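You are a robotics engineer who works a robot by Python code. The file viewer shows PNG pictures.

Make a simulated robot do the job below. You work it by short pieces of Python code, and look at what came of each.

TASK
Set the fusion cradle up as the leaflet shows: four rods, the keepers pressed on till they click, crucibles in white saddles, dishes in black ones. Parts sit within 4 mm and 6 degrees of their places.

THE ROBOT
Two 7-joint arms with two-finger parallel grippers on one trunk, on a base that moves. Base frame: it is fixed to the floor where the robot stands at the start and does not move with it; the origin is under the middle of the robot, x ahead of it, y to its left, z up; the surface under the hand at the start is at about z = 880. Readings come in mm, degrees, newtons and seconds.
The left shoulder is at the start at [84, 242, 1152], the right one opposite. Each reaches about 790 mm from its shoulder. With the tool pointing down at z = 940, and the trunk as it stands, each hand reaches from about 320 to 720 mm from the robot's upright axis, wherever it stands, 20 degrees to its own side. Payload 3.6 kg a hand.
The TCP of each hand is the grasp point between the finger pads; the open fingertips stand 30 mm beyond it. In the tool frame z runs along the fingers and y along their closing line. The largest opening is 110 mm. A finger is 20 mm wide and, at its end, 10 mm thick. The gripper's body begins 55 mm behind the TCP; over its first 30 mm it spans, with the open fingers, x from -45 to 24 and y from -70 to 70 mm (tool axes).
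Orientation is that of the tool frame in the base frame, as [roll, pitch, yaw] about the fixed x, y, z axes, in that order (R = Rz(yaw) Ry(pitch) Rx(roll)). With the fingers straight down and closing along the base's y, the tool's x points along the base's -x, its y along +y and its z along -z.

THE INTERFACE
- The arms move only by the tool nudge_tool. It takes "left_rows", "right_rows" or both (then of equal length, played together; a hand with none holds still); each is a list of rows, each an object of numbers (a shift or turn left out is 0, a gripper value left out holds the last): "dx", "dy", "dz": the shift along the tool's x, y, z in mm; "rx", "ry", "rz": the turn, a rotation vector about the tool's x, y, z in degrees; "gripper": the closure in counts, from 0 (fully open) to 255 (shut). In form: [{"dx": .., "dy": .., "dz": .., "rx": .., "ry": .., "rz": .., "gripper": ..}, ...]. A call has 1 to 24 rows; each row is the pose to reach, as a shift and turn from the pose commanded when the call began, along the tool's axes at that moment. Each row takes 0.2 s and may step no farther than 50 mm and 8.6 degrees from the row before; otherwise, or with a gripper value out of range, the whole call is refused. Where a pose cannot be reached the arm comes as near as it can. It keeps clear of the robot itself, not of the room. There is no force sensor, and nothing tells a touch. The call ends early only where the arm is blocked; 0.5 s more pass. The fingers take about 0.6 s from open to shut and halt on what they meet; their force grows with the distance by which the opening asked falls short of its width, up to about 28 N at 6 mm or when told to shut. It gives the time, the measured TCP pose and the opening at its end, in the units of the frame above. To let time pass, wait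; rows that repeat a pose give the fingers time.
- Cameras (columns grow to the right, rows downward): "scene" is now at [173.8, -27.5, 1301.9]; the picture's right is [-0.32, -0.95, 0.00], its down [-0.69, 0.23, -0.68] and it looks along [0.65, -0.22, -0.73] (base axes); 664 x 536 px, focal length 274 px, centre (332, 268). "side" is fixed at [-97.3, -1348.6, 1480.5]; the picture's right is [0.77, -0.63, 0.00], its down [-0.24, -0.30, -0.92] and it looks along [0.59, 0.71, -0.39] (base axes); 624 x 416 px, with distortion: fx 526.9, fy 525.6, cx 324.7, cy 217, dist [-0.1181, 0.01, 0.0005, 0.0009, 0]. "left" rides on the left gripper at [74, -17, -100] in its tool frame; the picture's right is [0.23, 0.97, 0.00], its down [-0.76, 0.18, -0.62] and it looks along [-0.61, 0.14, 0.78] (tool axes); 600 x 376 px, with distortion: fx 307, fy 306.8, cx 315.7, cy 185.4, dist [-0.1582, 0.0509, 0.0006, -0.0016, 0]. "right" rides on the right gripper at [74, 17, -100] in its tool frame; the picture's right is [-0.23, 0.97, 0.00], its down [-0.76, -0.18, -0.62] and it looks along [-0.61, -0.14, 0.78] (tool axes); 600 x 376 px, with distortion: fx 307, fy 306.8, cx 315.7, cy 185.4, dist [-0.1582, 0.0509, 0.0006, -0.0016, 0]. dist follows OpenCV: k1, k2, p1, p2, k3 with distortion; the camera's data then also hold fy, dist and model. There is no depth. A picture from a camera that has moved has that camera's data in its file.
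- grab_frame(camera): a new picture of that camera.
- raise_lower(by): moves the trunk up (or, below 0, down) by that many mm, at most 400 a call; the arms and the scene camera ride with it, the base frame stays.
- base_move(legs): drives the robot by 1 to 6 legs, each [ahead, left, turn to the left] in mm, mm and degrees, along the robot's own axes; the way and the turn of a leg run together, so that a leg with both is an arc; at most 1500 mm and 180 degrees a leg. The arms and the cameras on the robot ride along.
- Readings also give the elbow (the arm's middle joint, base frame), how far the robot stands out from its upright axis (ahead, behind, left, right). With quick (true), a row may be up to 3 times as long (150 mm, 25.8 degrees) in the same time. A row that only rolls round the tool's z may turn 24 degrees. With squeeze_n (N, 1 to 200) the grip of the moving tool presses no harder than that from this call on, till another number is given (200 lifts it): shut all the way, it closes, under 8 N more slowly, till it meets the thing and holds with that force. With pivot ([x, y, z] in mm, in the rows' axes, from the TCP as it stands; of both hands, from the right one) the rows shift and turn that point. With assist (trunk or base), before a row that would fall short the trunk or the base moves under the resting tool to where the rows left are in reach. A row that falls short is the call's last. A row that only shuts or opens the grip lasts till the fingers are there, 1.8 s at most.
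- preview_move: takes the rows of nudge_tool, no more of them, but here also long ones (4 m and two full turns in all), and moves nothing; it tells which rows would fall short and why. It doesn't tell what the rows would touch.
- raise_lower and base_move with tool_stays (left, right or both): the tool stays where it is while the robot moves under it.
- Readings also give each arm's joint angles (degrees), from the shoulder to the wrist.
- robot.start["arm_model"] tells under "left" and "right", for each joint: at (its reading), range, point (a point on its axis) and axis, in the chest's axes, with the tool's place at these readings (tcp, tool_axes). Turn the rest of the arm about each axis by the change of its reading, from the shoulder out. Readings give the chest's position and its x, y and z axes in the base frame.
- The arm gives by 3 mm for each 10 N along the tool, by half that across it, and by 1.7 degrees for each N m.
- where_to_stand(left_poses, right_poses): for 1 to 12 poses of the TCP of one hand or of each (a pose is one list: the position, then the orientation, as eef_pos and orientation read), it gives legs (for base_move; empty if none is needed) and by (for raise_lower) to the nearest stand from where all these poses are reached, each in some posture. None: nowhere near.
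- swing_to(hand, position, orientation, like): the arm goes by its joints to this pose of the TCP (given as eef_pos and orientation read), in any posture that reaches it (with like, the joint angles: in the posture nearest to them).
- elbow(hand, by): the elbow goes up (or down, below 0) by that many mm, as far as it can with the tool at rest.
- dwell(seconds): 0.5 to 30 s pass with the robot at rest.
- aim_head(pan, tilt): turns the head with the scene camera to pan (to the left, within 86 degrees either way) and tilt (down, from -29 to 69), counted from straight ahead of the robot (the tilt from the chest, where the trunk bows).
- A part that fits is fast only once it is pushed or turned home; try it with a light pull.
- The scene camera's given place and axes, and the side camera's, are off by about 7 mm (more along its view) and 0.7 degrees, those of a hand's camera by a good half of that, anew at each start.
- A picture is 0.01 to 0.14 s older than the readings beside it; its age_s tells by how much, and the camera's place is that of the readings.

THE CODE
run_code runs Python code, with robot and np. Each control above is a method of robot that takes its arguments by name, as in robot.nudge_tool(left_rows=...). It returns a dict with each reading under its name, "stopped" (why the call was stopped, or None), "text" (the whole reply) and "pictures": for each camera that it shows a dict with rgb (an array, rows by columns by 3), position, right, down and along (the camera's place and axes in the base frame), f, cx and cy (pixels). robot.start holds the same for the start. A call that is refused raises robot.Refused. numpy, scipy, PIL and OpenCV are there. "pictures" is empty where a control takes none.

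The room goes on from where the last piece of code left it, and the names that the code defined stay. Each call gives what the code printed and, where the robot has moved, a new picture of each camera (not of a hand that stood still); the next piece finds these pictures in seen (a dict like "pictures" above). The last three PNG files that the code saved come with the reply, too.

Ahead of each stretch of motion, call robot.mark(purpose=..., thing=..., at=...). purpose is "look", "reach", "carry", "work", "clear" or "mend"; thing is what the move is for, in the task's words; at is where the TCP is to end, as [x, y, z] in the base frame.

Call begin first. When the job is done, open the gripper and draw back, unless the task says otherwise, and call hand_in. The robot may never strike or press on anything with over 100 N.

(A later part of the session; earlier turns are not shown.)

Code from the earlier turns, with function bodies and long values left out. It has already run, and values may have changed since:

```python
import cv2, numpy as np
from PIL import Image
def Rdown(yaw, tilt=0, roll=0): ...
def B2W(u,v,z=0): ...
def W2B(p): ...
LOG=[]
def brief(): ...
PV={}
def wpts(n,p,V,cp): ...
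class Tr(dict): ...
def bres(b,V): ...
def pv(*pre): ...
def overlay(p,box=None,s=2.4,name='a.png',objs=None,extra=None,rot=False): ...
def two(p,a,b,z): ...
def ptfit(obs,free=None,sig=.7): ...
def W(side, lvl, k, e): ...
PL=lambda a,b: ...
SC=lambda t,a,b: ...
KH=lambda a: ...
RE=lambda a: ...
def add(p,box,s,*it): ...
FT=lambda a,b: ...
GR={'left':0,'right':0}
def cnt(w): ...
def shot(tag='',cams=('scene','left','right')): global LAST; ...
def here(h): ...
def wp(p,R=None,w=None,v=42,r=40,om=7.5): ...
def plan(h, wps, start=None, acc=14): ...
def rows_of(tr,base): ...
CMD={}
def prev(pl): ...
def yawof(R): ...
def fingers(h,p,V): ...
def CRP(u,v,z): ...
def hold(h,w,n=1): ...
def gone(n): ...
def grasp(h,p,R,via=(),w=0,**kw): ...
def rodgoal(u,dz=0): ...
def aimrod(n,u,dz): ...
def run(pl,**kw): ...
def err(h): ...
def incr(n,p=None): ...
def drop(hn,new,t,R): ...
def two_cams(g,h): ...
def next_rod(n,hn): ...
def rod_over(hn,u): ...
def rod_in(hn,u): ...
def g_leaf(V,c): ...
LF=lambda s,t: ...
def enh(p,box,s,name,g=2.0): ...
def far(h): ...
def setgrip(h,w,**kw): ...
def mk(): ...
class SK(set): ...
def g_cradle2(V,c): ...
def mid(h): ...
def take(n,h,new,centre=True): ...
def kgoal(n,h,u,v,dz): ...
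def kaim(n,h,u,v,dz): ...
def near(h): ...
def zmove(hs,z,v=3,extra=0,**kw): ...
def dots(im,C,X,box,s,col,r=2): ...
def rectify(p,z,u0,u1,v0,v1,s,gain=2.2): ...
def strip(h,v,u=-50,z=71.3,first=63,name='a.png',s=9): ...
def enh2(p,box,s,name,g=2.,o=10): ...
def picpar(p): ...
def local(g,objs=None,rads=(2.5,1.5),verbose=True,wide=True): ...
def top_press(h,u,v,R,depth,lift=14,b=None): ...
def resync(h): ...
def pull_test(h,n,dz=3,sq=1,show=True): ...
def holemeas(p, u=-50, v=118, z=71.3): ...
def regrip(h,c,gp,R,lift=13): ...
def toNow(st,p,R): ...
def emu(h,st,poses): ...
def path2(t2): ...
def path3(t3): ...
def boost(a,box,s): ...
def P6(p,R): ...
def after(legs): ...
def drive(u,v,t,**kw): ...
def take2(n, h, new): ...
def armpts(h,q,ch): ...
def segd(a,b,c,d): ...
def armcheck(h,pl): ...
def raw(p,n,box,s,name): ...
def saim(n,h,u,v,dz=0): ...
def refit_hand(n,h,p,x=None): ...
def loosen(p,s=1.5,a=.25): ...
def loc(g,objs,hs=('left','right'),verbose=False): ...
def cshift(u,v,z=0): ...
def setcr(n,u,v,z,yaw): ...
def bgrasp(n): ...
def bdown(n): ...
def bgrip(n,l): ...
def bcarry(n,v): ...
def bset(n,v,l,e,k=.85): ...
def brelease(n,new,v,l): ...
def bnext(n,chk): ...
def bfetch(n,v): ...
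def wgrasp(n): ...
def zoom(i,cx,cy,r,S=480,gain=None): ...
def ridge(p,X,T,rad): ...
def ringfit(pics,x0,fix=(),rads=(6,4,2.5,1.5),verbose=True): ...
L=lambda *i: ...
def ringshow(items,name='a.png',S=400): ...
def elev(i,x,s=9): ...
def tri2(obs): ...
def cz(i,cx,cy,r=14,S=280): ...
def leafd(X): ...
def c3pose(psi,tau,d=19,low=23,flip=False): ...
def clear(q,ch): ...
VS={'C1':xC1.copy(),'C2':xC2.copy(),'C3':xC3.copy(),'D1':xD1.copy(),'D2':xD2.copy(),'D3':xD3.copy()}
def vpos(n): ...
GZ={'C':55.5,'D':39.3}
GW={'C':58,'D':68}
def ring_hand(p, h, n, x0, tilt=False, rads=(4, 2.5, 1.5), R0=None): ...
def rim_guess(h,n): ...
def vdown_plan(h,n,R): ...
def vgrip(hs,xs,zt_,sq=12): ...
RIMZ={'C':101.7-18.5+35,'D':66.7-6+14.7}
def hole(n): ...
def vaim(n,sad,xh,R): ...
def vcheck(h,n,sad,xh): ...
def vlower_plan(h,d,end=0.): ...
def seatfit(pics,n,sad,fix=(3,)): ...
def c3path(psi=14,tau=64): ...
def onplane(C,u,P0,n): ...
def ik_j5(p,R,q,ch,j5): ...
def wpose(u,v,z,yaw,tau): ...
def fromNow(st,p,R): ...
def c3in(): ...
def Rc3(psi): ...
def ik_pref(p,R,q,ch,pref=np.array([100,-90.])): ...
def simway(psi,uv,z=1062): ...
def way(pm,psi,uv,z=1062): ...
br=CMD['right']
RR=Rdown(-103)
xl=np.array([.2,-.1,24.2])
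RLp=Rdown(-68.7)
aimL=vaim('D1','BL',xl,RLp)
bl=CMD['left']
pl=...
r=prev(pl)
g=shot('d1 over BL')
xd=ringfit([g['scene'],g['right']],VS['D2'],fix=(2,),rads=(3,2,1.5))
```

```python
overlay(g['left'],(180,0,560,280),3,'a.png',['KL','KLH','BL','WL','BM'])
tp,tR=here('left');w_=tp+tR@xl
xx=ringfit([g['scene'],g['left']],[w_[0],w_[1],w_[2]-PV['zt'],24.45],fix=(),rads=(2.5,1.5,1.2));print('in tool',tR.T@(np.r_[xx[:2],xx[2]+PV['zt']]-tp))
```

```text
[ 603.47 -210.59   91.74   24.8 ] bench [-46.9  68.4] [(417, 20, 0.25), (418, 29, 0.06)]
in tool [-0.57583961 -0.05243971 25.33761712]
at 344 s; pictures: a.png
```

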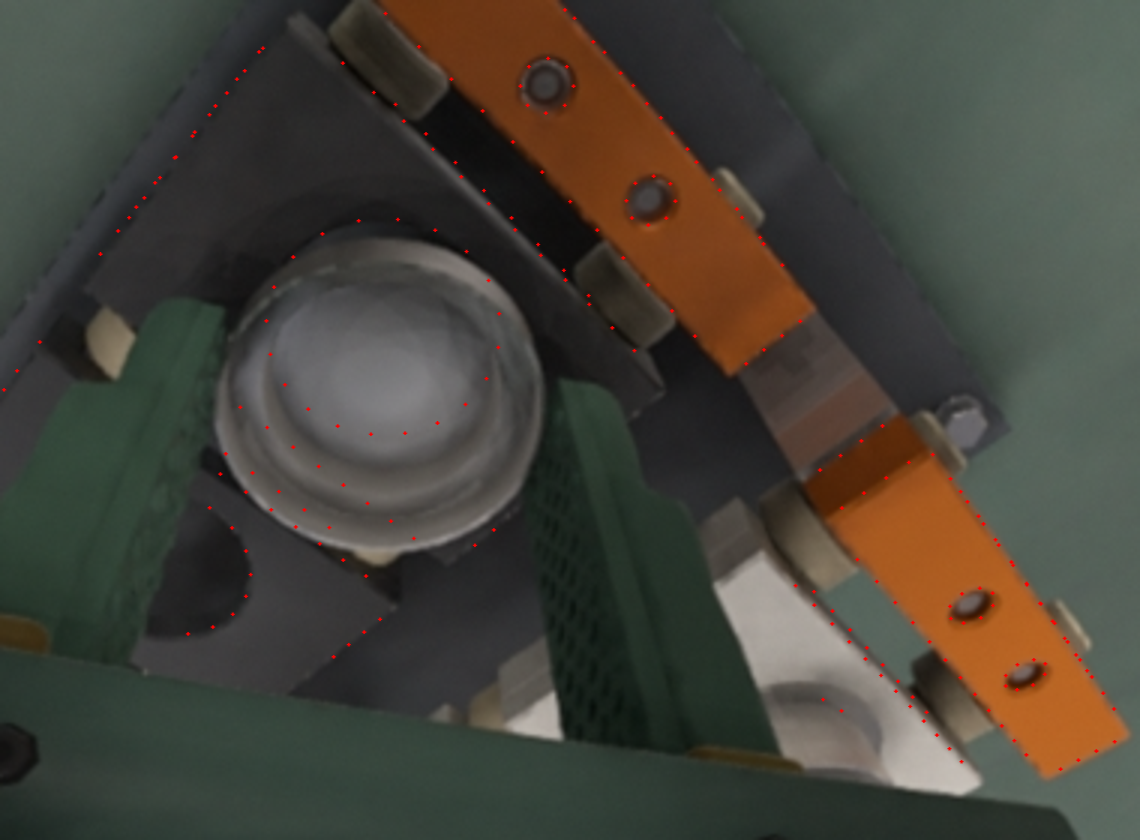

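```python
xl=np.array([0,-.1,24.5]);d=vcheck('left','D1','BL',xl);br=CMD['right']
pR=br[0]+br[1]@np.array([.3,-.5,-.9])
pl={'left':vlower_plan('left',d,-.3),'right':([(pR,br[1],GR['right'])]*1+[(pR,br[1],255)],br)}
robot.mark(purpose='carry',thing='dish',at=pl['left'][0][-1][0].round(1).tolist())
run(pl,squeeze_n=12);g=shot('d1 seated');loc(g,[]);err('left');err('right')
x_,pts=ring_hand(g['left'],'left','D1',[0,0,24.2]);d=vcheck('left','D1','BL',xl)
xr,pts=ring_hand(g['right'],'right','D2',[0,0,24]);print('guess',rim_guess('right','D2'))
```

```text
D1 rim minus seat (u,v,z) [ 1.97 -1.31 17.18]
left at [ 601.1 -208.2  981.2] yaw -68.06 err [ 1.07 -1.02  2.79][0.03 0.55 0.64] vs TC [-1.05 -2.63  2.24][0.11 0.5  0.47] read-cam [ 0.8 -0.5 -0.8] w 49.8 q [99, 21, -84, 112, 130, -118, 71] chest z 1149.7 t 346.0
right at [ 462.6 -567.6  919.5] yaw -103.04 err [ 0.33 -1.73 -1.03][ 0.14 -0.39 -0.04] vs TC [-0.03 -1.51 -0.51][ 0.17 -0.28  0.2 ] read-cam [ 0.7  1.4 -1.4] w 49.9 q [100, 87, -99, 141, -129, 101, -62] chest z 1149.7 t 346.0
D1 rim in tool [ 2.000e-02 -1.300e-01  2.392e+01  0.000e+00 -0.000e+00] n 34 res 0.02
D1 rim minus seat (u,v,z) [-0.7   0.13  1.02]
D2 rim in tool [ 0.22  0.07 23.78 -0.   -0.  ] n 43 res 0.21
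guess [ 1.21003816 -0.35781013 24.47434461]
at 346 s; pictures: scene, right, left, side
```

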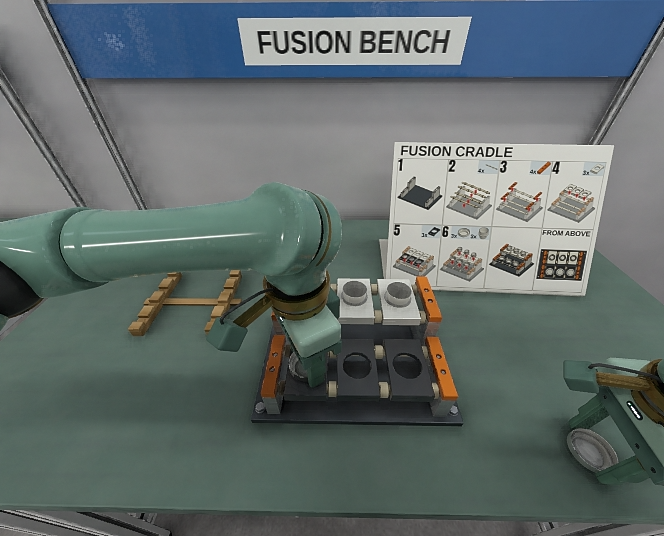

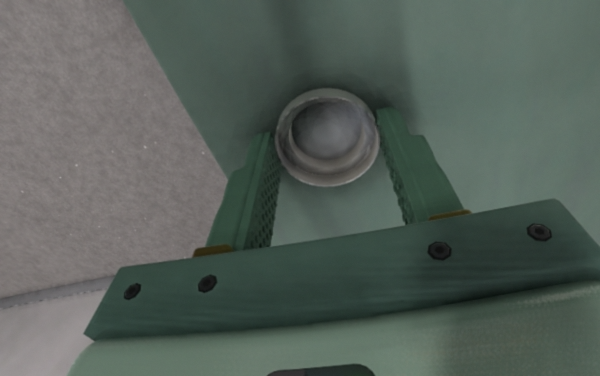

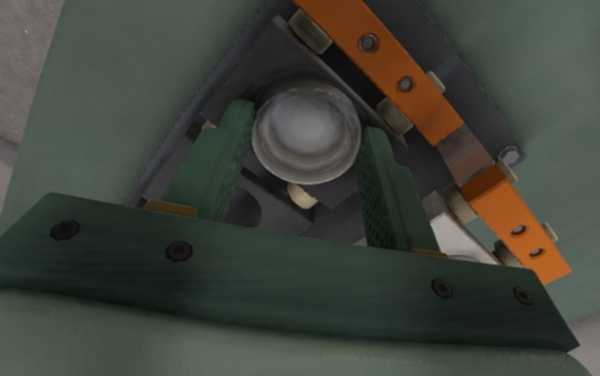

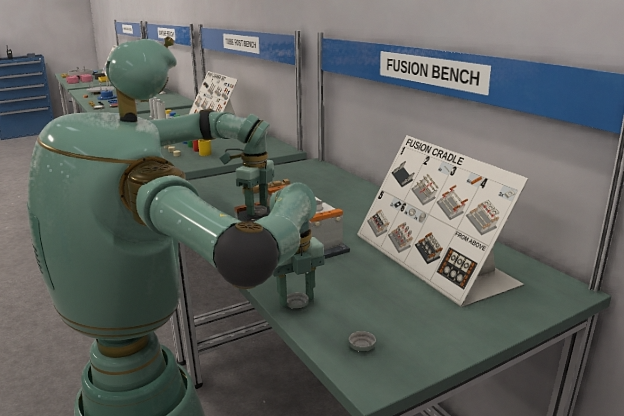

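```python
bl=CMD['left'];robot.mark(purpose='clear',thing='dish',at=bl[0].round(1).tolist())
run({'left':([(bl[0],bl[1],cnt(61))],bl)});g=shot('d1 released');loc(g,[]);err('left')
seatfit([g['scene'],g['left']],'D1','BL',fix=())
x_,pts=ring_hand(g['left'],'left','D1',[0,0,25],tilt=True);d=vcheck('left','D1','BL',x_)
x_,pts=ring_hand(g['left'],'left','D1',[0,0,25]);d=vcheck('left','D1','BL',x_)
a=zoom(g['left']['id']-3,307,132,75,500);b=zoom(g['left']['id'],307,132,75,500);print(LOG[g['left']['id']-3]['cam']);Image.fromarray(np.hstack([a,b])).save('a.png')
```

```text
left at [ 602.6 -208.8  979.5] yaw -68.49 err [ 2.58 -1.57  1.08][0.06 0.41 0.21] vs TC [ 0.46 -3.19  0.53][0.13 0.36 0.04] read-cam [-1.5 -0.   0.1] w 60.4 q [99, 21, -84, 112, 131, -118, 71] chest z 1149.7 t 346.6
D1 rim u,v,z [-50.5  70.5] 75.6 hole [-51.   70.6]
D1 rim in tool [ 0.59 -0.53 22.99  0.08  0.2 ] n 40 res 0.03
D1 rim minus seat (u,v,z) [0.27 0.13 0.81]
D1 rim in tool [ 0.56 -0.52 23.07  0.    0.  ] n 40 res 0.02
D1 rim minus seat (u,v,z) [0.29 0.12 0.74]
left
at 347 s; pictures: scene, left, side, a.png
```

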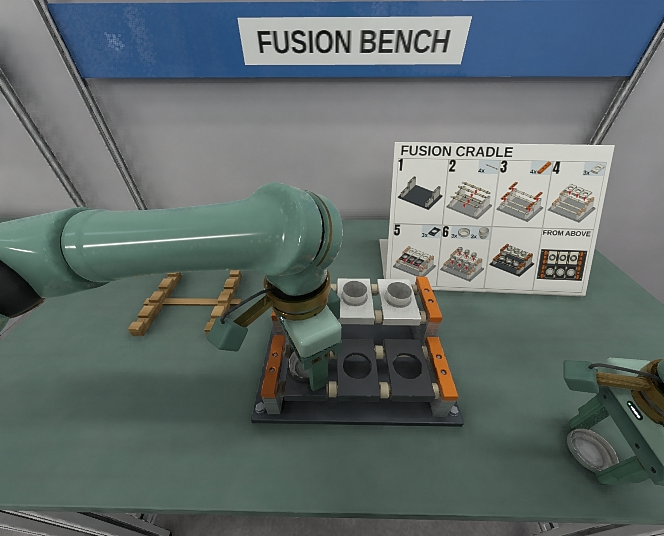

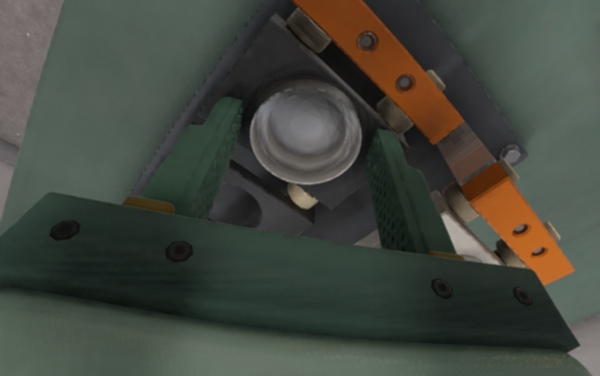

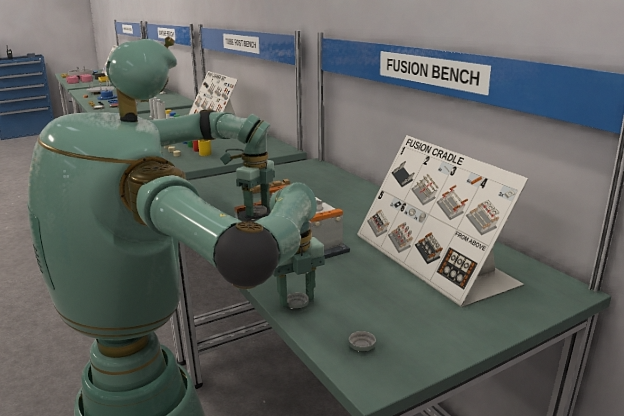

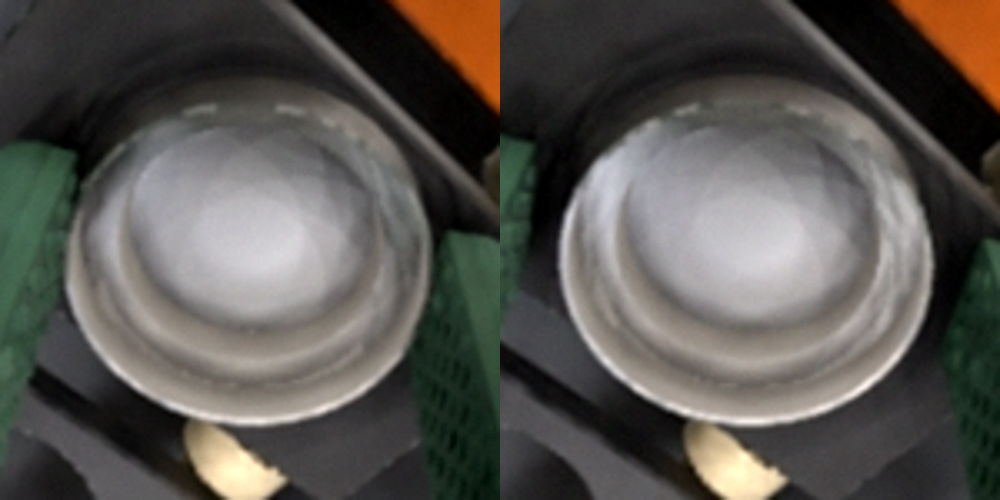

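```python
xr=np.array([.2,0,24.1]);RRp=Rdown(-123.7);aimR=vaim('D2','BM',xr,RRp);bl=CMD['left'];br=CMD['right']
pl={'left':plan('left',[wp(bl[0]+[0,0,62],bl[1],v=30,r=30),wp(B2W(-70,340,1075),Rdown(-60),w=75,v=45)],start=bl),
    'right':plan('right',[wp(br[0]+[0,0,20],br[1],v=10,r=0),wp(B2W(-122,-270,1010),Rdown(-106),v=30,r=50),wp(B2W(-75,-130,1032),Rdown(-117),v=40,r=50),wp(aimR+cshift(-3,-8,44),RRp,v=34,r=25),wp(aimR+[0,0,16],RRp,v=15)],start=br)}
for i in range(max(len(pl[h][0]) for h in pl)):
    print(*[str(W2B(pl[h][0][min(i,len(pl[h][0])-1)][0]).round(0).astype(int).tolist()) for h in pl])
r=prev(pl);assert 'every row is in reach' in r['text']
robot.mark(purpose='carry',thing='dish',at=pl['right'][0][-1][0].round(1).tolist())
run(pl,squeeze_n=12);g=shot('d2 over BM');loc(g,[],verbose=True);err('left');err('right')
x_,pts=ring_hand(g['right'],'right','D2',[0,0,24.2]);d=vcheck('right','D2','BM',xr)
overlay(g['right'],(100,0,520,300),2.6,'a.png',['KL','KR3','BL','WL','BM','BR','WM','WR'])
```

```text
[-51, 71, 988] [-135, -304, 929]
[-51, 71, 1010] [-135, -304, 938]
[-51, 81, 1036] [-134, -299, 950]
[-54, 114, 1046] [-129, -289, 971]
[-57, 156, 1051] [-124, -274, 994]
[-60, 197, 1057] [-116, -250, 1010]
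[-63, 239, 1062] [-104, -216, 1018]
[-66, 280, 1067] [-92, -181, 1024]
[-68, 312, 1071] [-81, -146, 1028]
[-69, 332, 1074] [-73, -114, 1030]
[-70, 340, 1075] [-66, -82, 1029]
[-70, 340, 1075] [-60, -51, 1027]
[-70, 340, 1075] [-55, -24, 1024]
[-70, 340, 1075] [-52, -10, 1016]
[-70, 340, 1075] [-50, -3, 1003]
[-70, 340, 1075] [-49, -1, 996]
rows {'left': 11, 'right': 16} | every row is in reach
426 scene cr:104/0.17 R1:25/0.50 R2:11/0.28 R3:11/0.32 KL:61/0.17 KR3:64/0.19 KRH:50/0.17 KLH:17/0.24 WL:16/0.18 WR:14/0.11 BR:59/0.26 BM:36/0.33 BL:71/0.49
427 left cr:5/0.17 Fleft:50/0.12
428 right cr:5/0.44 R1:11/0.78 R2:3/0.69 KRH:6/0.38 WM:27/0.11 WR:30/0.19 BR:22/0.44 BM:40/0.61 BL:22/0.56 Fright:48/0.39
left at [ 620.7   60.6 1075.3] yaw -59.91 err [ 0.92 -0.93  0.32][0.03 0.04 0.09] vs TC [-0.49 -2.72  0.14][ 0.1  -0.01 -0.08] read-cam [-0.1  0.8 -0.2] w 73.5 q [112, 69, -79, 124, 156, -134, 55] chest z 1149.6 t 350.2
right at [ 592.8 -279.5  995.2] yaw -123.80 err [ 1.26 -1.05 -0.66][ 0.11 -0.23 -0.1 ] vs TC [-0.17 -0.32 -0.26][ 0.14 -0.12  0.14] read-cam [ 1.2 -0.7 -1.2] w 49.9 q [104, 20, -87, 111, -123, 114, -10] chest z 1149.6 t 350.2
D2 rim in tool [-1.00e-02  2.00e-02  2.43e+01 -0.00e+00 -0.00e+00] n 38 res 0.20
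D2 rim minus seat (u,v,z) [ 1.49 -0.79 15.34]
at 350 s; pictures: scene, right, left, side, a.png
```

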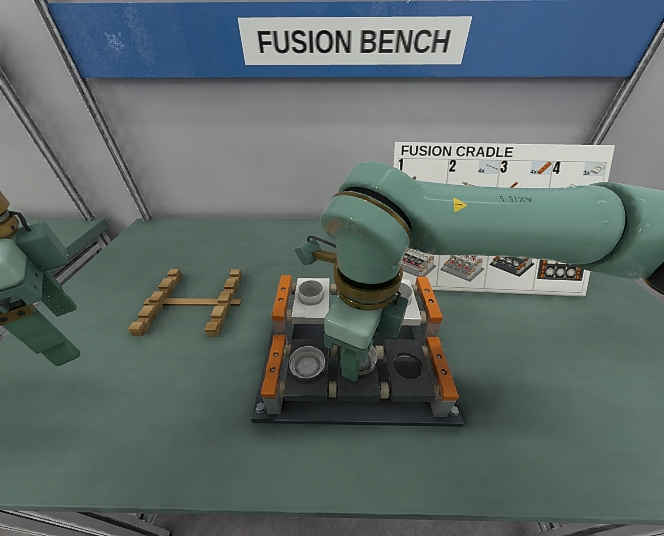

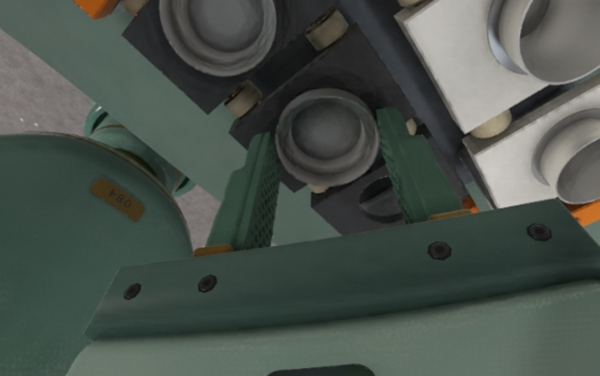

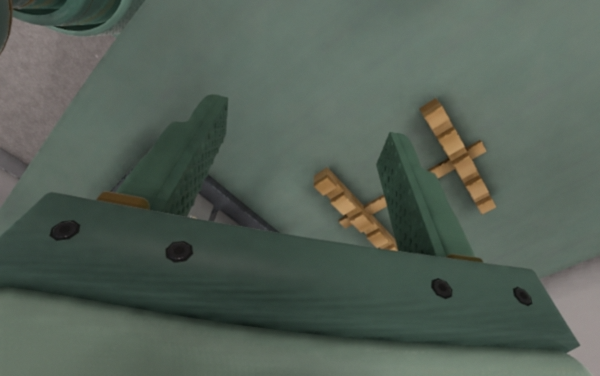

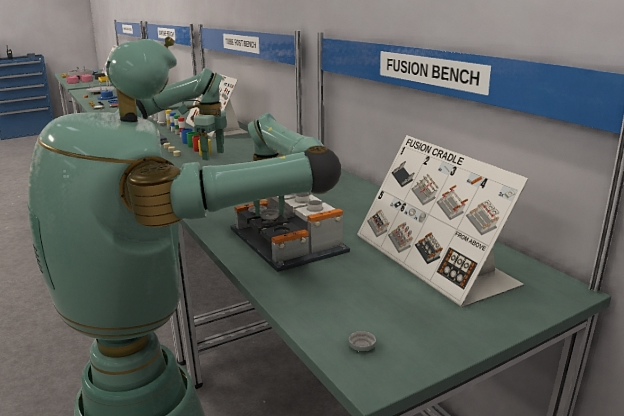

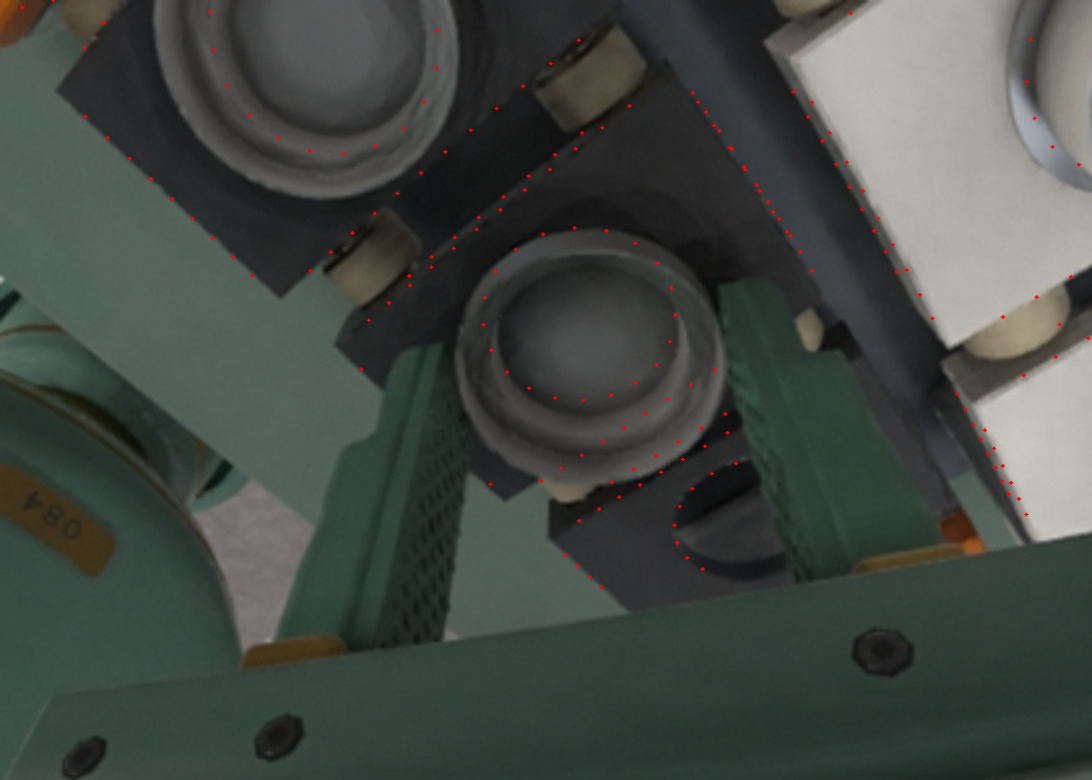

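```python
pl={'right':vlower_plan('right',d,0.)}
robot.mark(purpose='carry',thing='dish',at=pl['right'][0][-1][0].round(1).tolist())
run(pl,squeeze_n=12);g=shot('d2 seated');loc(g,[]);err('right')
x_,pts=ring_hand(g['right'],'right','D2',[0,0,24.2]);d=vcheck('right','D2','BM',xr)
if abs(d[2])<1.6 and np.hypot(*d[:2])<1.8 and abs(x_[2]-24.2)<1.5:
    br=CMD['right'];robot.mark(purpose='clear',thing='dish',at=br[0].round(1).tolist())
    run({'right':([(br[0],br[1],cnt(61))],br)});g=shot('d2 released');loc(g,[]);err('right')
    seatfit([g['scene'],g['right']],'D2','BM',fix=())
    x_,pts=ring_hand(g['right'],'right','D2',[0,0,24.5],tilt=True);d=vcheck('right','D2','BM',x_)
```

```text
right at [ 591.6 -278.   980.8] yaw -123.76 err [ 1.31 -0.39  0.33][ 0.14 -0.26 -0.06] vs TC [-0.15  0.34  0.72][ 0.17 -0.15  0.19] read-cam [-0.2  0.1 -0.9] w 49.9 q [102, 20, -88, 112, -124, 113, -9] chest z 1149.7 t 351.7
D2 rim in tool [ 0.05 -0.05 24.2  -0.   -0.  ] n 47 res 0.20
D2 rim minus seat (u,v,z) [0.11 0.6  0.98]
right at [ 591.1 -278.1  979.4] yaw -123.76 err [ 0.78 -0.54 -1.11][ 0.21 -0.24 -0.06] vs TC [-0.67  0.19 -0.71][ 0.24 -0.14  0.18] read-cam [ 0.7 -0.5 -1.4] w 60.9 q [102, 20, -88, 112, -124, 112, -9] chest z 1149.6 t 352.3
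D2 rim u,v,z [-50.1   0.8] 76.6 hole [-50.2   0.1]
D2 rim in tool [ 0.63  0.27 22.55 -0.28  0.23] n 47 res 0.19
D2 rim minus seat (u,v,z) [0.03 0.66 1.1 ]
at 352 s; pictures: scene, right, side
```

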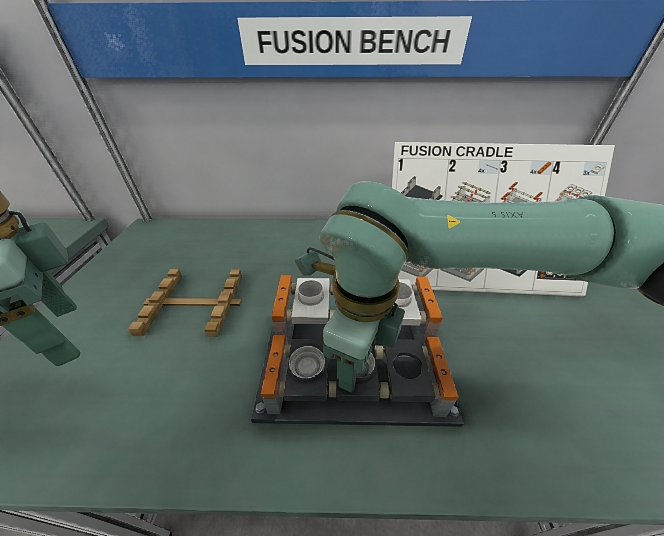

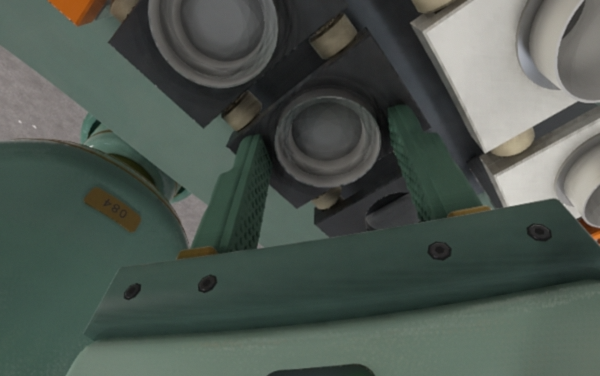

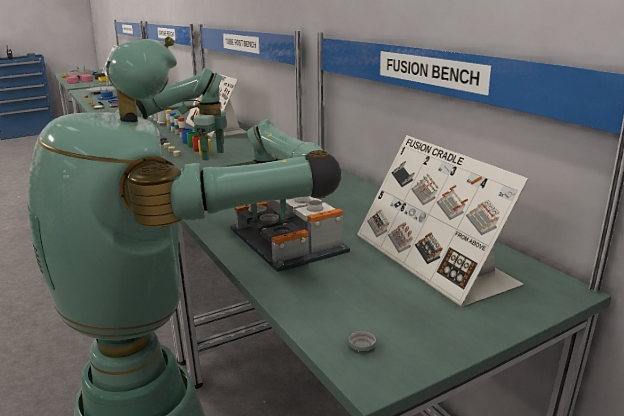

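```python
RIMZ['D']=76.1;br=CMD['right'];RR=Rdown(-123.7);VS['D3'][:2]=[468.2,-762.0]
pl={'right':plan('right',[wp(br[0]+[0,0,52],br[1],v=28,r=25),wp(B2W(-80,-300,1030),RR,v=46,r=80),wp(vpos('D3')+[0,0,GZ['D']+60],RR,w=GW['D'],v=46)],start=br)}
for p_,R_,g_ in pl['right'][0]: print(W2B(p_).round(0).astype(int).tolist(),end=' ')
r=prev(pl);assert 'every row is in reach' in r['text']
robot.mark(purpose='reach',thing='dish',at=pl['right'][0][-1][0].round(1).tolist())
run(pl);g=shot('over d3');loc(g,[]);err('right')
xd=ringfit([g['right']],VS['D3'],fix=(2,3),rads=(5,3,2,1.5))
for n,s in(('C3','WL'),('C1','WM'),('C2','WR'),('D1','BL'),('D2','BM')): seatfit([g['scene']],n,s,fix=(2,3))
```

```text
[-50, 0, 990] [-50, 0, 1013] [-52, -17, 1032] [-56, -54, 1032] [-60, -98, 1032] [-64, -141, 1031] [-68, -184, 1031] [-73, -227, 1031] [-77, -270, 1028] [-81, -312, 1023] [-86, -355, 1016] [-90, -397, 1005] [-95, -438, 995] [-98, -469, 987] [-100, -489, 982] [-101, -497, 980] rows {'right': 16} | every row is in reach
right at [ 466.5 -762.   980. ] yaw -123.81 err [-1.67  0.    0.34][-0.16 -0.18 -0.11] vs TC [-1.1   0.22  0.76][-0.13 -0.07  0.13] read-cam [ 1.1  0.3 -1.1] w 68.4 q [108, 99, -91, 110, -129, 118, -93] chest z 1146.9 t 356.4
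[ 469.87 -761.59   14.7    24.45] bench [ -99.5 -496.2] [(437, 48, 0.01)]
C3 rim u,v,z [51.6 70.6] 118.2 hole [50.5 69.9]
C1 rim u,v,z [50.5  0.8] 118.2 hole [50.3  0.3]
C2 rim u,v,z [ 48.6 -69.4] 118.2 hole [ 49.6 -69.3]
D1 rim u,v,z [-51.1  70.8] 76.1 hole [-51.   70.6]
D2 rim u,v,z [-49.6   0.6] 76.1 hole [-50.2   0.1]
at 356 s; pictures: scene, right, side
```

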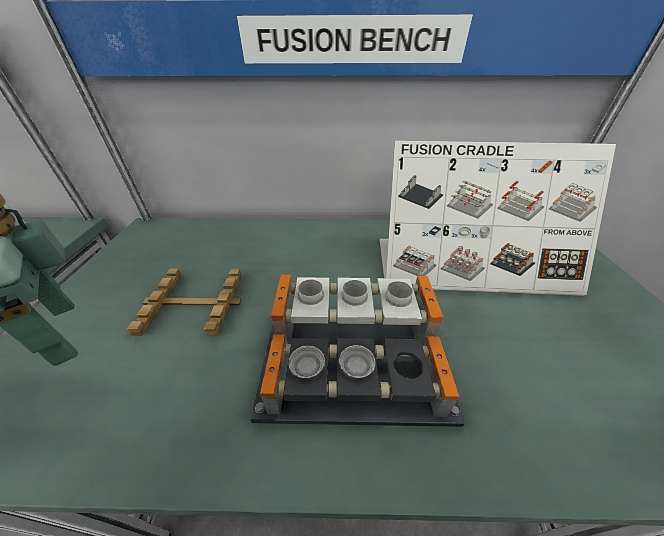

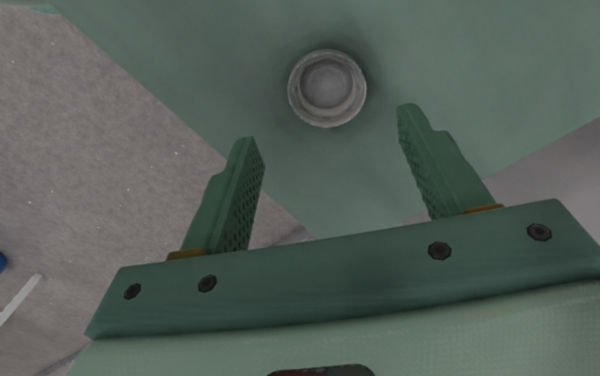

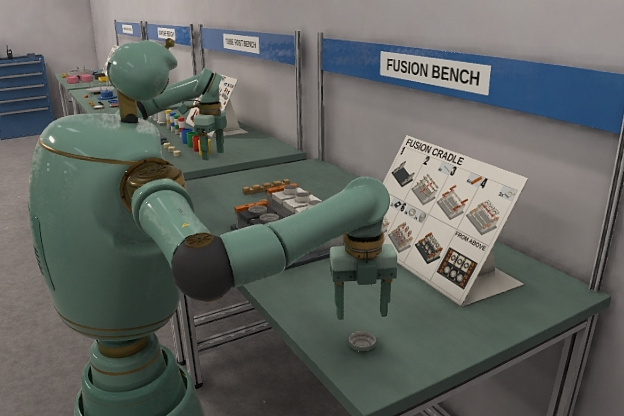

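```python
gprev=g;VS['D3'][:2]=xd[:2]
pl={'right':vdown_plan('right','D3',RR)}
r=prev(pl);assert 'every row is in reach' in r['text']
robot.mark(purpose='reach',thing='dish',at=pl['right'][0][-1][0].round(1).tolist())
run(pl);g=shot('at d3');loc(g,[]);err('right')
xr,pts=ring_hand(g['right'],'right','D3',rim_guess('right','D3'));print('guess',rim_guess('right','D3'))
Image.fromarray(np.hstack([zoom(gprev['right']['id'],70,290,70,500),zoom(g['right']['id'],70,290,70,500)])).save('a.png')
```

```text
rows {'right': 5} | every row is in reach
right at [ 471.7 -762.5  917.8] yaw -123.78 err [ 1.85 -0.94 -1.79][ 0.3   0.02 -0.08] vs TC [ 0.77 -1.37 -0.95][ 0.16 -0.06  0.04] read-cam [-0.  -0.4  0.8] w 68.4 q [104, 98, -99, 109, -124, 102, -85] chest z 1146.9 t 357.8
D3 rim in tool [-1.03 -1.47 23.49  0.    0.  ] n 44 res 0.04
guess [-0.33834746 -1.99116436 22.81737929]
at 358 s; pictures: scene, right, side, a.png
```

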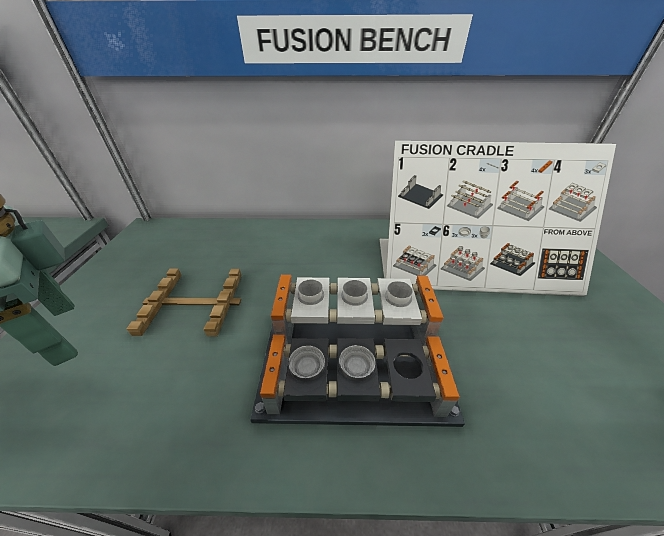

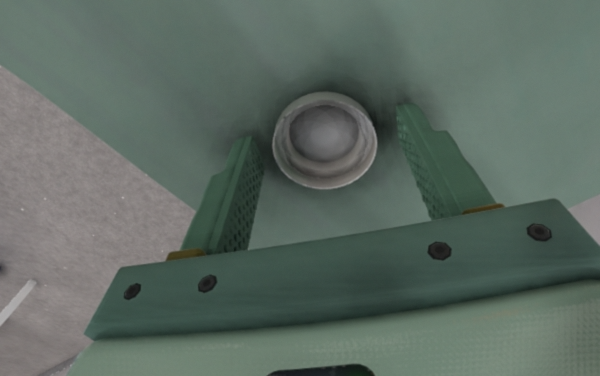

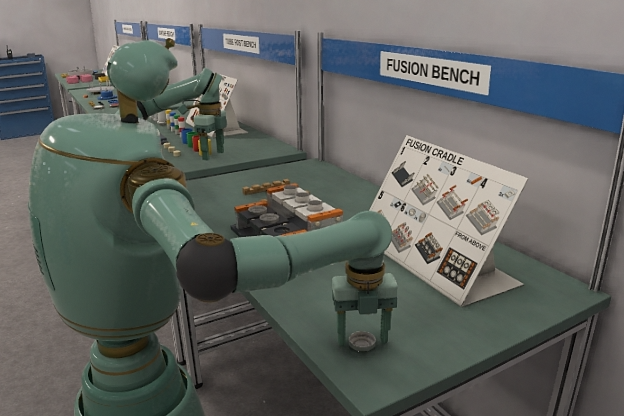

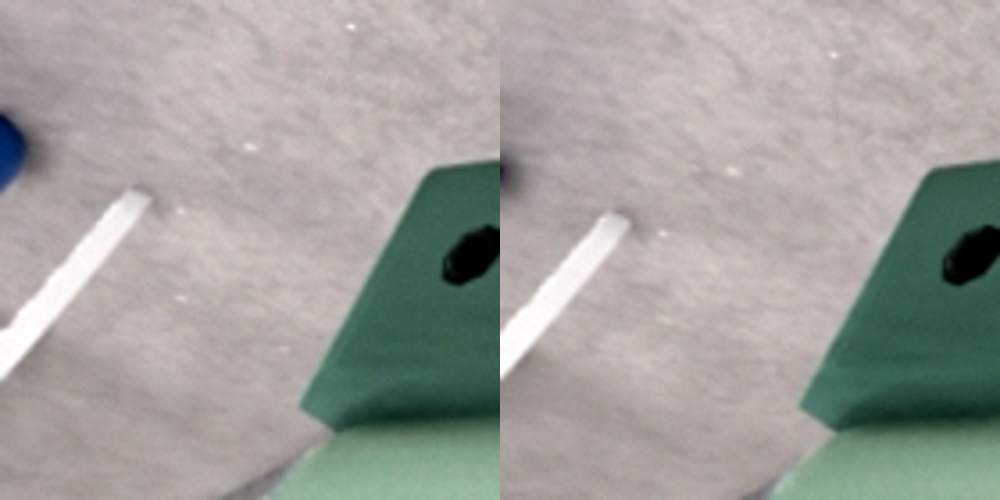

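```python
vgrip(['right'],{'right':np.array([-.8,-1.6,23.2])},{'right':24.0},12)
g=shot('d3 gripped');loc(g,[]);err('right')
xr,pts=ring_hand(g['right'],'right','D3',[0,0,24]);print('guess',rim_guess('right','D3'))
xt,pts=ring_hand(g['right'],'right','D3',[0,0,24],tilt=True)
```

```text
w [49.5]
right at [ 468.9 -762.9  921.6] yaw -123.71 err [ 0.42 -1.53  1.37][ 0.1   0.14 -0.01] vs TC [-0.66 -1.96  2.2 ][-0.04  0.07  0.11] read-cam [ 1.2  1.6 -1.6] w 49.5 q [103, 98, -99, 109, -124, 102, -85] chest z 1146.9 t 359.2
D3 rim in tool [-0.69 -0.07 24.48 -0.   -0.  ] n 39 res 0.14
guess [ 1.67968125  0.1585233  26.60836186]
D3 rim in tool [-1.41 -0.22 25.81 -0.56 -1.42] n 43 res 0.25
at 359 s; pictures: scene, right, side
```

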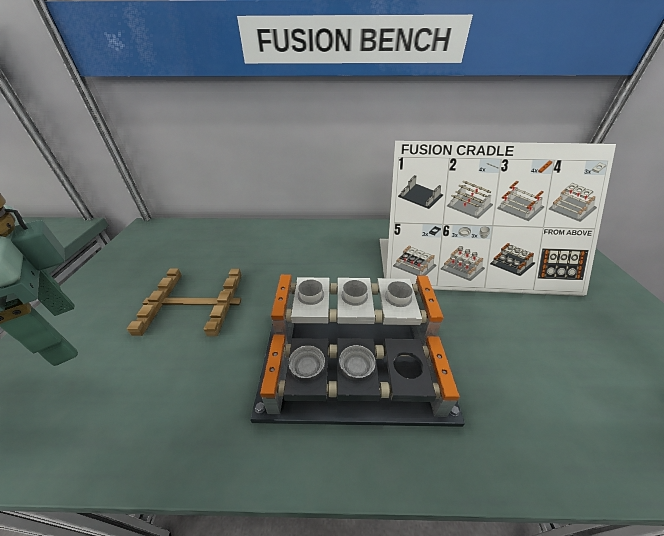

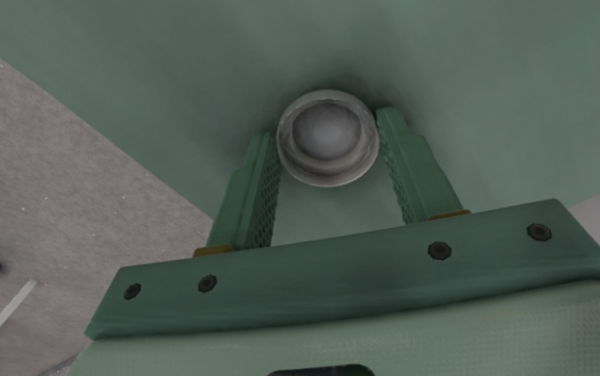

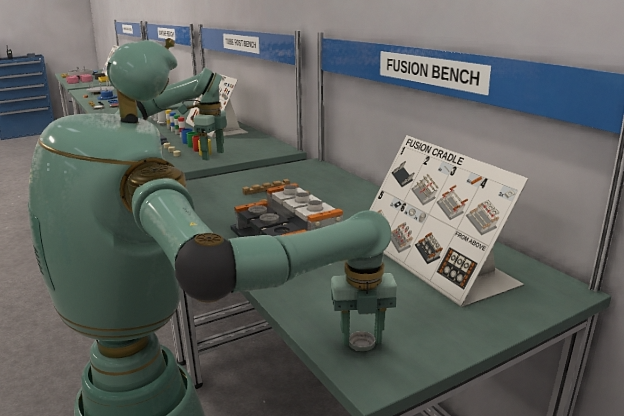

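```python
xr=np.array([-.5,0,24.4]);RRp=Rdown(-123.7);aimR=vaim('D3','BR',xr,RRp);br=CMD['right']
pl={'right':plan('right',[wp(br[0]+[0,0,20],br[1],v=10,r=0),wp(B2W(-95,-455,1005),RRp,v=30,r=50),wp(B2W(-68,-220,1032),RRp,v=42,r=50),wp(aimR+cshift(-1,-8,44),RRp,v=36,r=25),wp(aimR+[0,0,16],RRp,v=15)],start=br)}
for p_,R_,g_ in pl['right'][0]: print(W2B(p_).round(0).astype(int).tolist(),end=' ')
r=prev(pl);assert 'every row is in reach' in r['text']
robot.mark(purpose='carry',thing='dish',at=pl['right'][0][-1][0].round(1).tolist())
run(pl,squeeze_n=12);g=shot('d3 over BR');loc(g,[],verbose=True);err('right')
x_,pts=ring_hand(g['right'],'right','D3',[0,0,24.2]);d=vcheck('right','D3','BR',xr)
overlay(g['right'],(100,0,520,300),2.6,'a.png',['KRH','KR3','BL','WL','BM','BR','WM','WR'])
```

```text
[-101, -496, 929] [-101, -496, 938] [-100, -490, 950] [-98, -476, 972] [-95, -457, 993] [-92, -429, 1006] [-87, -390, 1013] [-83, -350, 1017] [-78, -310, 1022] [-74, -270, 1026] [-69, -230, 1030] [-65, -195, 1030] [-60, -161, 1029] [-56, -127, 1027] [-52, -97, 1025] [-50, -81, 1017] [-49, -74, 1005] [-49, -71, 997] rows {'right': 18} | every row is in reach
444 scene cr:94/0.19 R1:24/0.47 R2:17/0.25 R3:15/0.30 R4:6/0.12 KL:56/0.21 KR3:35/0.21 KLH:62/0.17 WM:25/0.33 WL:63/0.18 BR:52/0.33 BM:68/0.62 BL:67/0.52
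445 left cr:4/0.05 Fleft:49/0.11
446 right cr:16/0.37 R1:9/0.52 R2:7/0.69 R3:4/0.10 KR3:31/0.39 KRH:39/0.39 WR:27/0.09 BR:33/0.61 BM:21/0.41 Fright:51/0.65
right at [ 583.3 -348.4  995.6] yaw -123.77 err [ 1.6  -0.03 -1.19][ 0.33  0.13 -0.07] vs TC [-0.49 -0.02 -1.19][0.19 0.06 0.06] read-cam [ 0.9 -0.6 -0.1] w 49.4 q [104, 33, -87, 119, -122, 114, -16] chest z 1152.1 t 363.2
D3 rim in tool [-0.47 -0.21 24.63 -0.   -0.  ] n 40 res 0.31
D3 rim minus seat (u,v,z) [ 1.51  0.34 14.81]
at 363 s; pictures: scene, right, side, a.png
```

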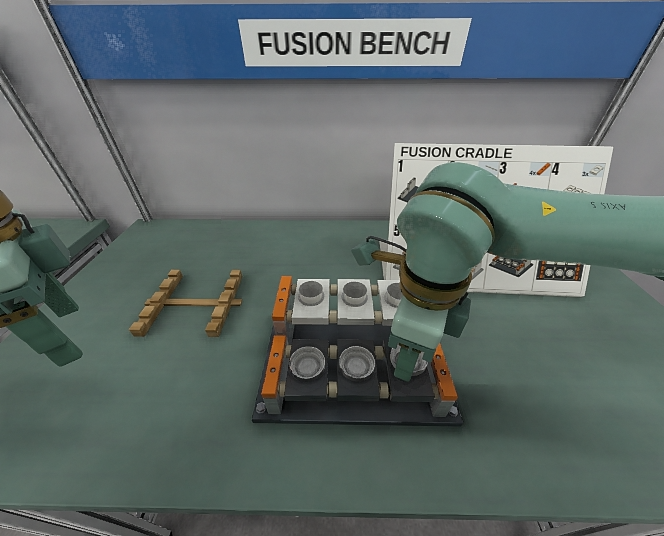

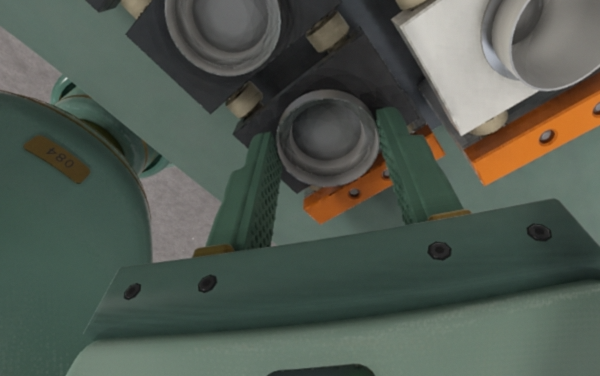

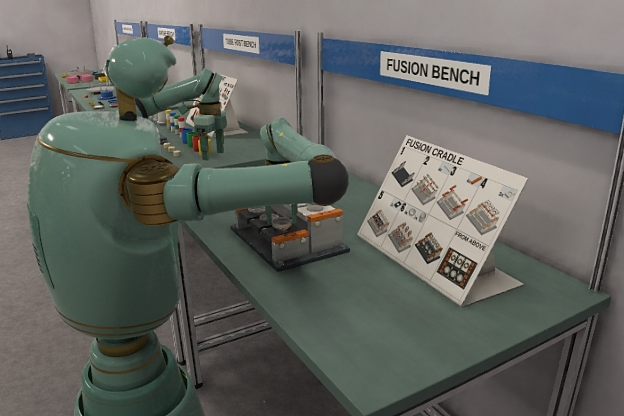

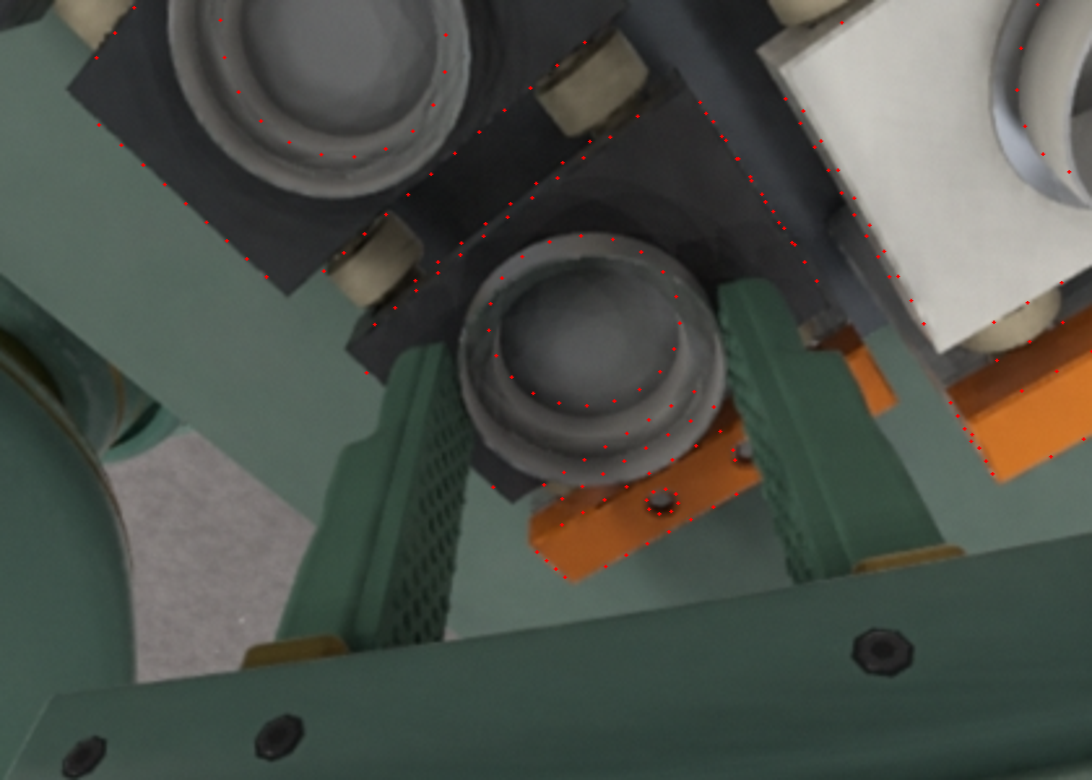

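```python
pl={'right':vlower_plan('right',d,0.)}
robot.mark(purpose='carry',thing='dish',at=pl['right'][0][-1][0].round(1).tolist())
run(pl,squeeze_n=12);g=shot('d3 seated');loc(g,[]);err('right')
x_,pts=ring_hand(g['right'],'right','D3',[0,0,24.2]);d=vcheck('right','D3','BR',xr)
if abs(d[2])<1.6 and np.hypot(*d[:2])<1.8 and abs(x_[2]-24.4)<1.5:
    br=CMD['right'];robot.mark(purpose='clear',thing='dish',at=br[0].round(1).tolist())
    run({'right':([(br[0],br[1],cnt(61))],br)});g=shot('d3 released');loc(g,[]);err('right')
    seatfit([g['scene'],g['right']],'D3','BR',fix=())
    x_,pts=ring_hand(g['right'],'right','D3',[0,0,24.5],tilt=True);d=vcheck('right','D3','BR',x_)
```

```text
right at [ 581.6 -348.8  981.7] yaw -123.64 err [ 1.39 -0.32 -0.29][0.34 0.04 0.06] vs TC [-0.69 -0.35 -0.29][ 0.21 -0.03  0.19] read-cam [1.8 1.1 0.1] w 49.4 q [102, 34, -88, 119, -124, 113, -15] chest z 1152.1 t 364.6
D3 rim in tool [-1.   -0.04 25.26  0.   -0.  ] n 46 res 0.21
D3 rim minus seat (u,v,z) [ 0.02 -0.27  0.9 ]
right at [ 581.7 -348.7  980.8] yaw -123.65 err [ 1.43 -0.27 -1.2 ][ 0.24 -0.06  0.05] vs TC [-0.65 -0.3  -1.2 ][ 0.11 -0.13  0.18] read-cam [ 1.   0.6 -1.4] w 60.7 q [102, 34, -88, 120, -124, 112, -15] chest z 1152.1 t 365.2
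D3 rim u,v,z [-49.5 -71.1] 77.0 hole [-49.7 -71.2]
D3 rim in tool [-0.38 -0.11 23.68  0.09  0.67] n 45 res 0.19
D3 rim minus seat (u,v,z) [ 0.06 -0.1   0.71]
at 365 s; pictures: scene, right, side
```

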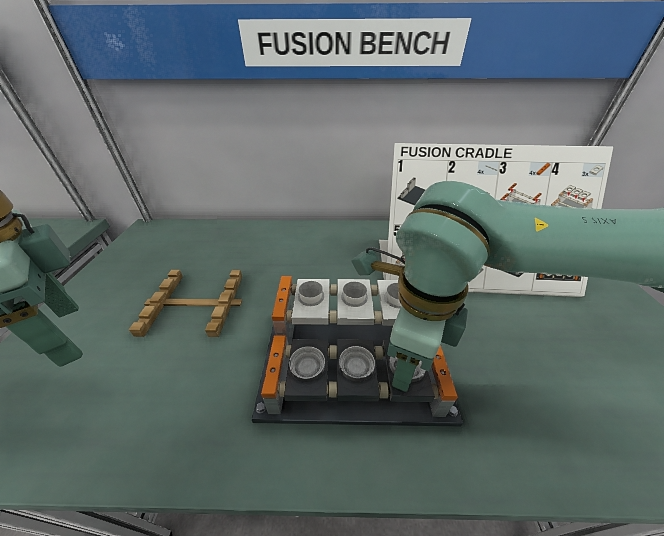

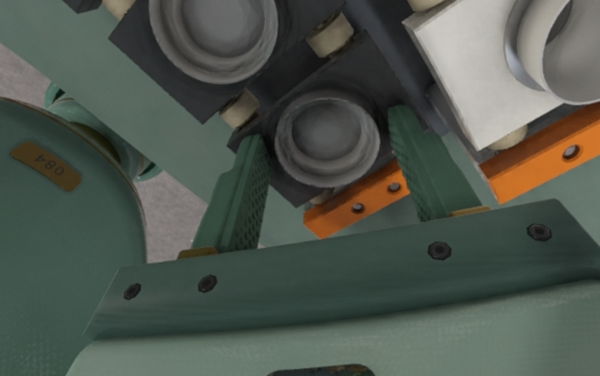

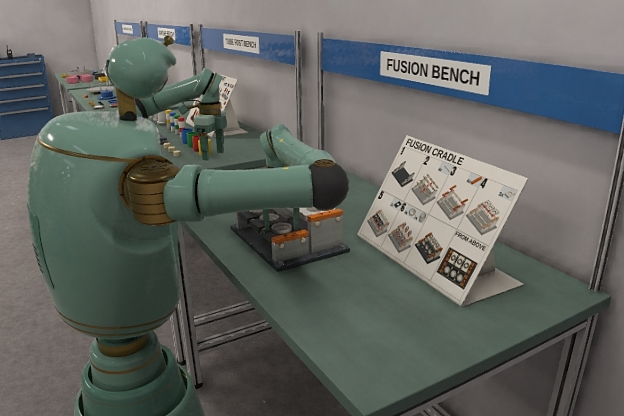

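```python
gD3=g;br=CMD['right']
pl={'right':plan('right',[wp(br[0]+[0,0,62],br[1],v=30,r=30),wp(B2W(-70,-340,1075),br[1],w=80,v=45)],start=br)}
r=prev(pl);assert 'every row is in reach' in r['text']
robot.mark(purpose='clear',thing='dish',at=pl['right'][0][-1][0].round(1).tolist())
run(pl);g=shot('final');loc(g,[],verbose=True);err('right');brief()
for n,s in(('C3','WL'),('C1','WM'),('C2','WR'),('D1','BL'),('D2','BM'),('D3','BR')): seatfit([g['scene']],n,s,fix=(2,3))
sc=g['scene']['rgb']
Image.fromarray(sc).crop((240,255,480,435)).resize((1200,900),Image.LANCZOS).save('a.png')
Image.fromarray(sc).crop((380,135,625,300)).resize((1225,825),Image.LANCZOS).save('b.png')
overlay(g['scene'],(240,255,480,435),5,'c.png')
```

```text
rows {'right': 11} | every row is in reach
453 scene cr:107/0.24 R1:27/0.28 R2:22/0.22 R3:23/0.39 R4:24/0.36 KL:57/0.17 KR3:63/0.16 KRH:63/0.17 KLH:63/0.16 WM:75/0.27 WL:75/0.17 WR:73/0.22 BR:74/0.44 BM:69/0.58 BL:76/0.49
454 left cr:6/0.12 Fleft:52/0.13
455 right Fright:54/0.27
right at [ 522.1 -611.  1073.8] yaw -123.92 err [ 0.45  0.3  -1.17][ 0.1   0.24 -0.22] vs TC [-1.15  0.35 -0.62][-0.03  0.17 -0.09] read-cam [ 0.9 -0.7 -0.9] w 79.7 q [124, 79, -93, 120, -124, 132, -70] chest z 1152.1 t 368.0
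left [620.6, 61.4, 1075.1] [-180.0, 0.0, 120.1] w 73.5 q [109.8, 69.3, -76.8, 124.3, 155.7, -134.6, 56.0] el [480.8, 299.6, 1180.1]
right [523.0, -611.7, 1072.9] [-179.7, 0.1, 56.2] w 79.7 q [124.1, 78.6, -93.4, 120.0, -124.2, 132.5, -69.8] el [281.7, -750.0, 1185.2]
t 368.0 base [192.5, -189.5, -7.8] chest [257.1, -197.0, 1152.1]
C3 rim u,v,z [51.8 70.1] 118.2 hole [50.5 69.9]
C1 rim u,v,z [50.7  0.8] 118.2 hole [50.3  0.3]
C2 rim u,v,z [ 50.2 -68.4] 118.2 hole [ 49.6 -69.3]
D1 rim u,v,z [-51.1  70.7] 76.1 hole [-51.   70.6]
D2 rim u,v,z [-49.7   0.5] 76.1 hole [-50.2   0.1]
D3 rim u,v,z [-49.8 -71.6] 76.1 hole [-49.7 -71.2]
at 368 s; pictures: scene, right, side, a.png, b.png, c.png
```

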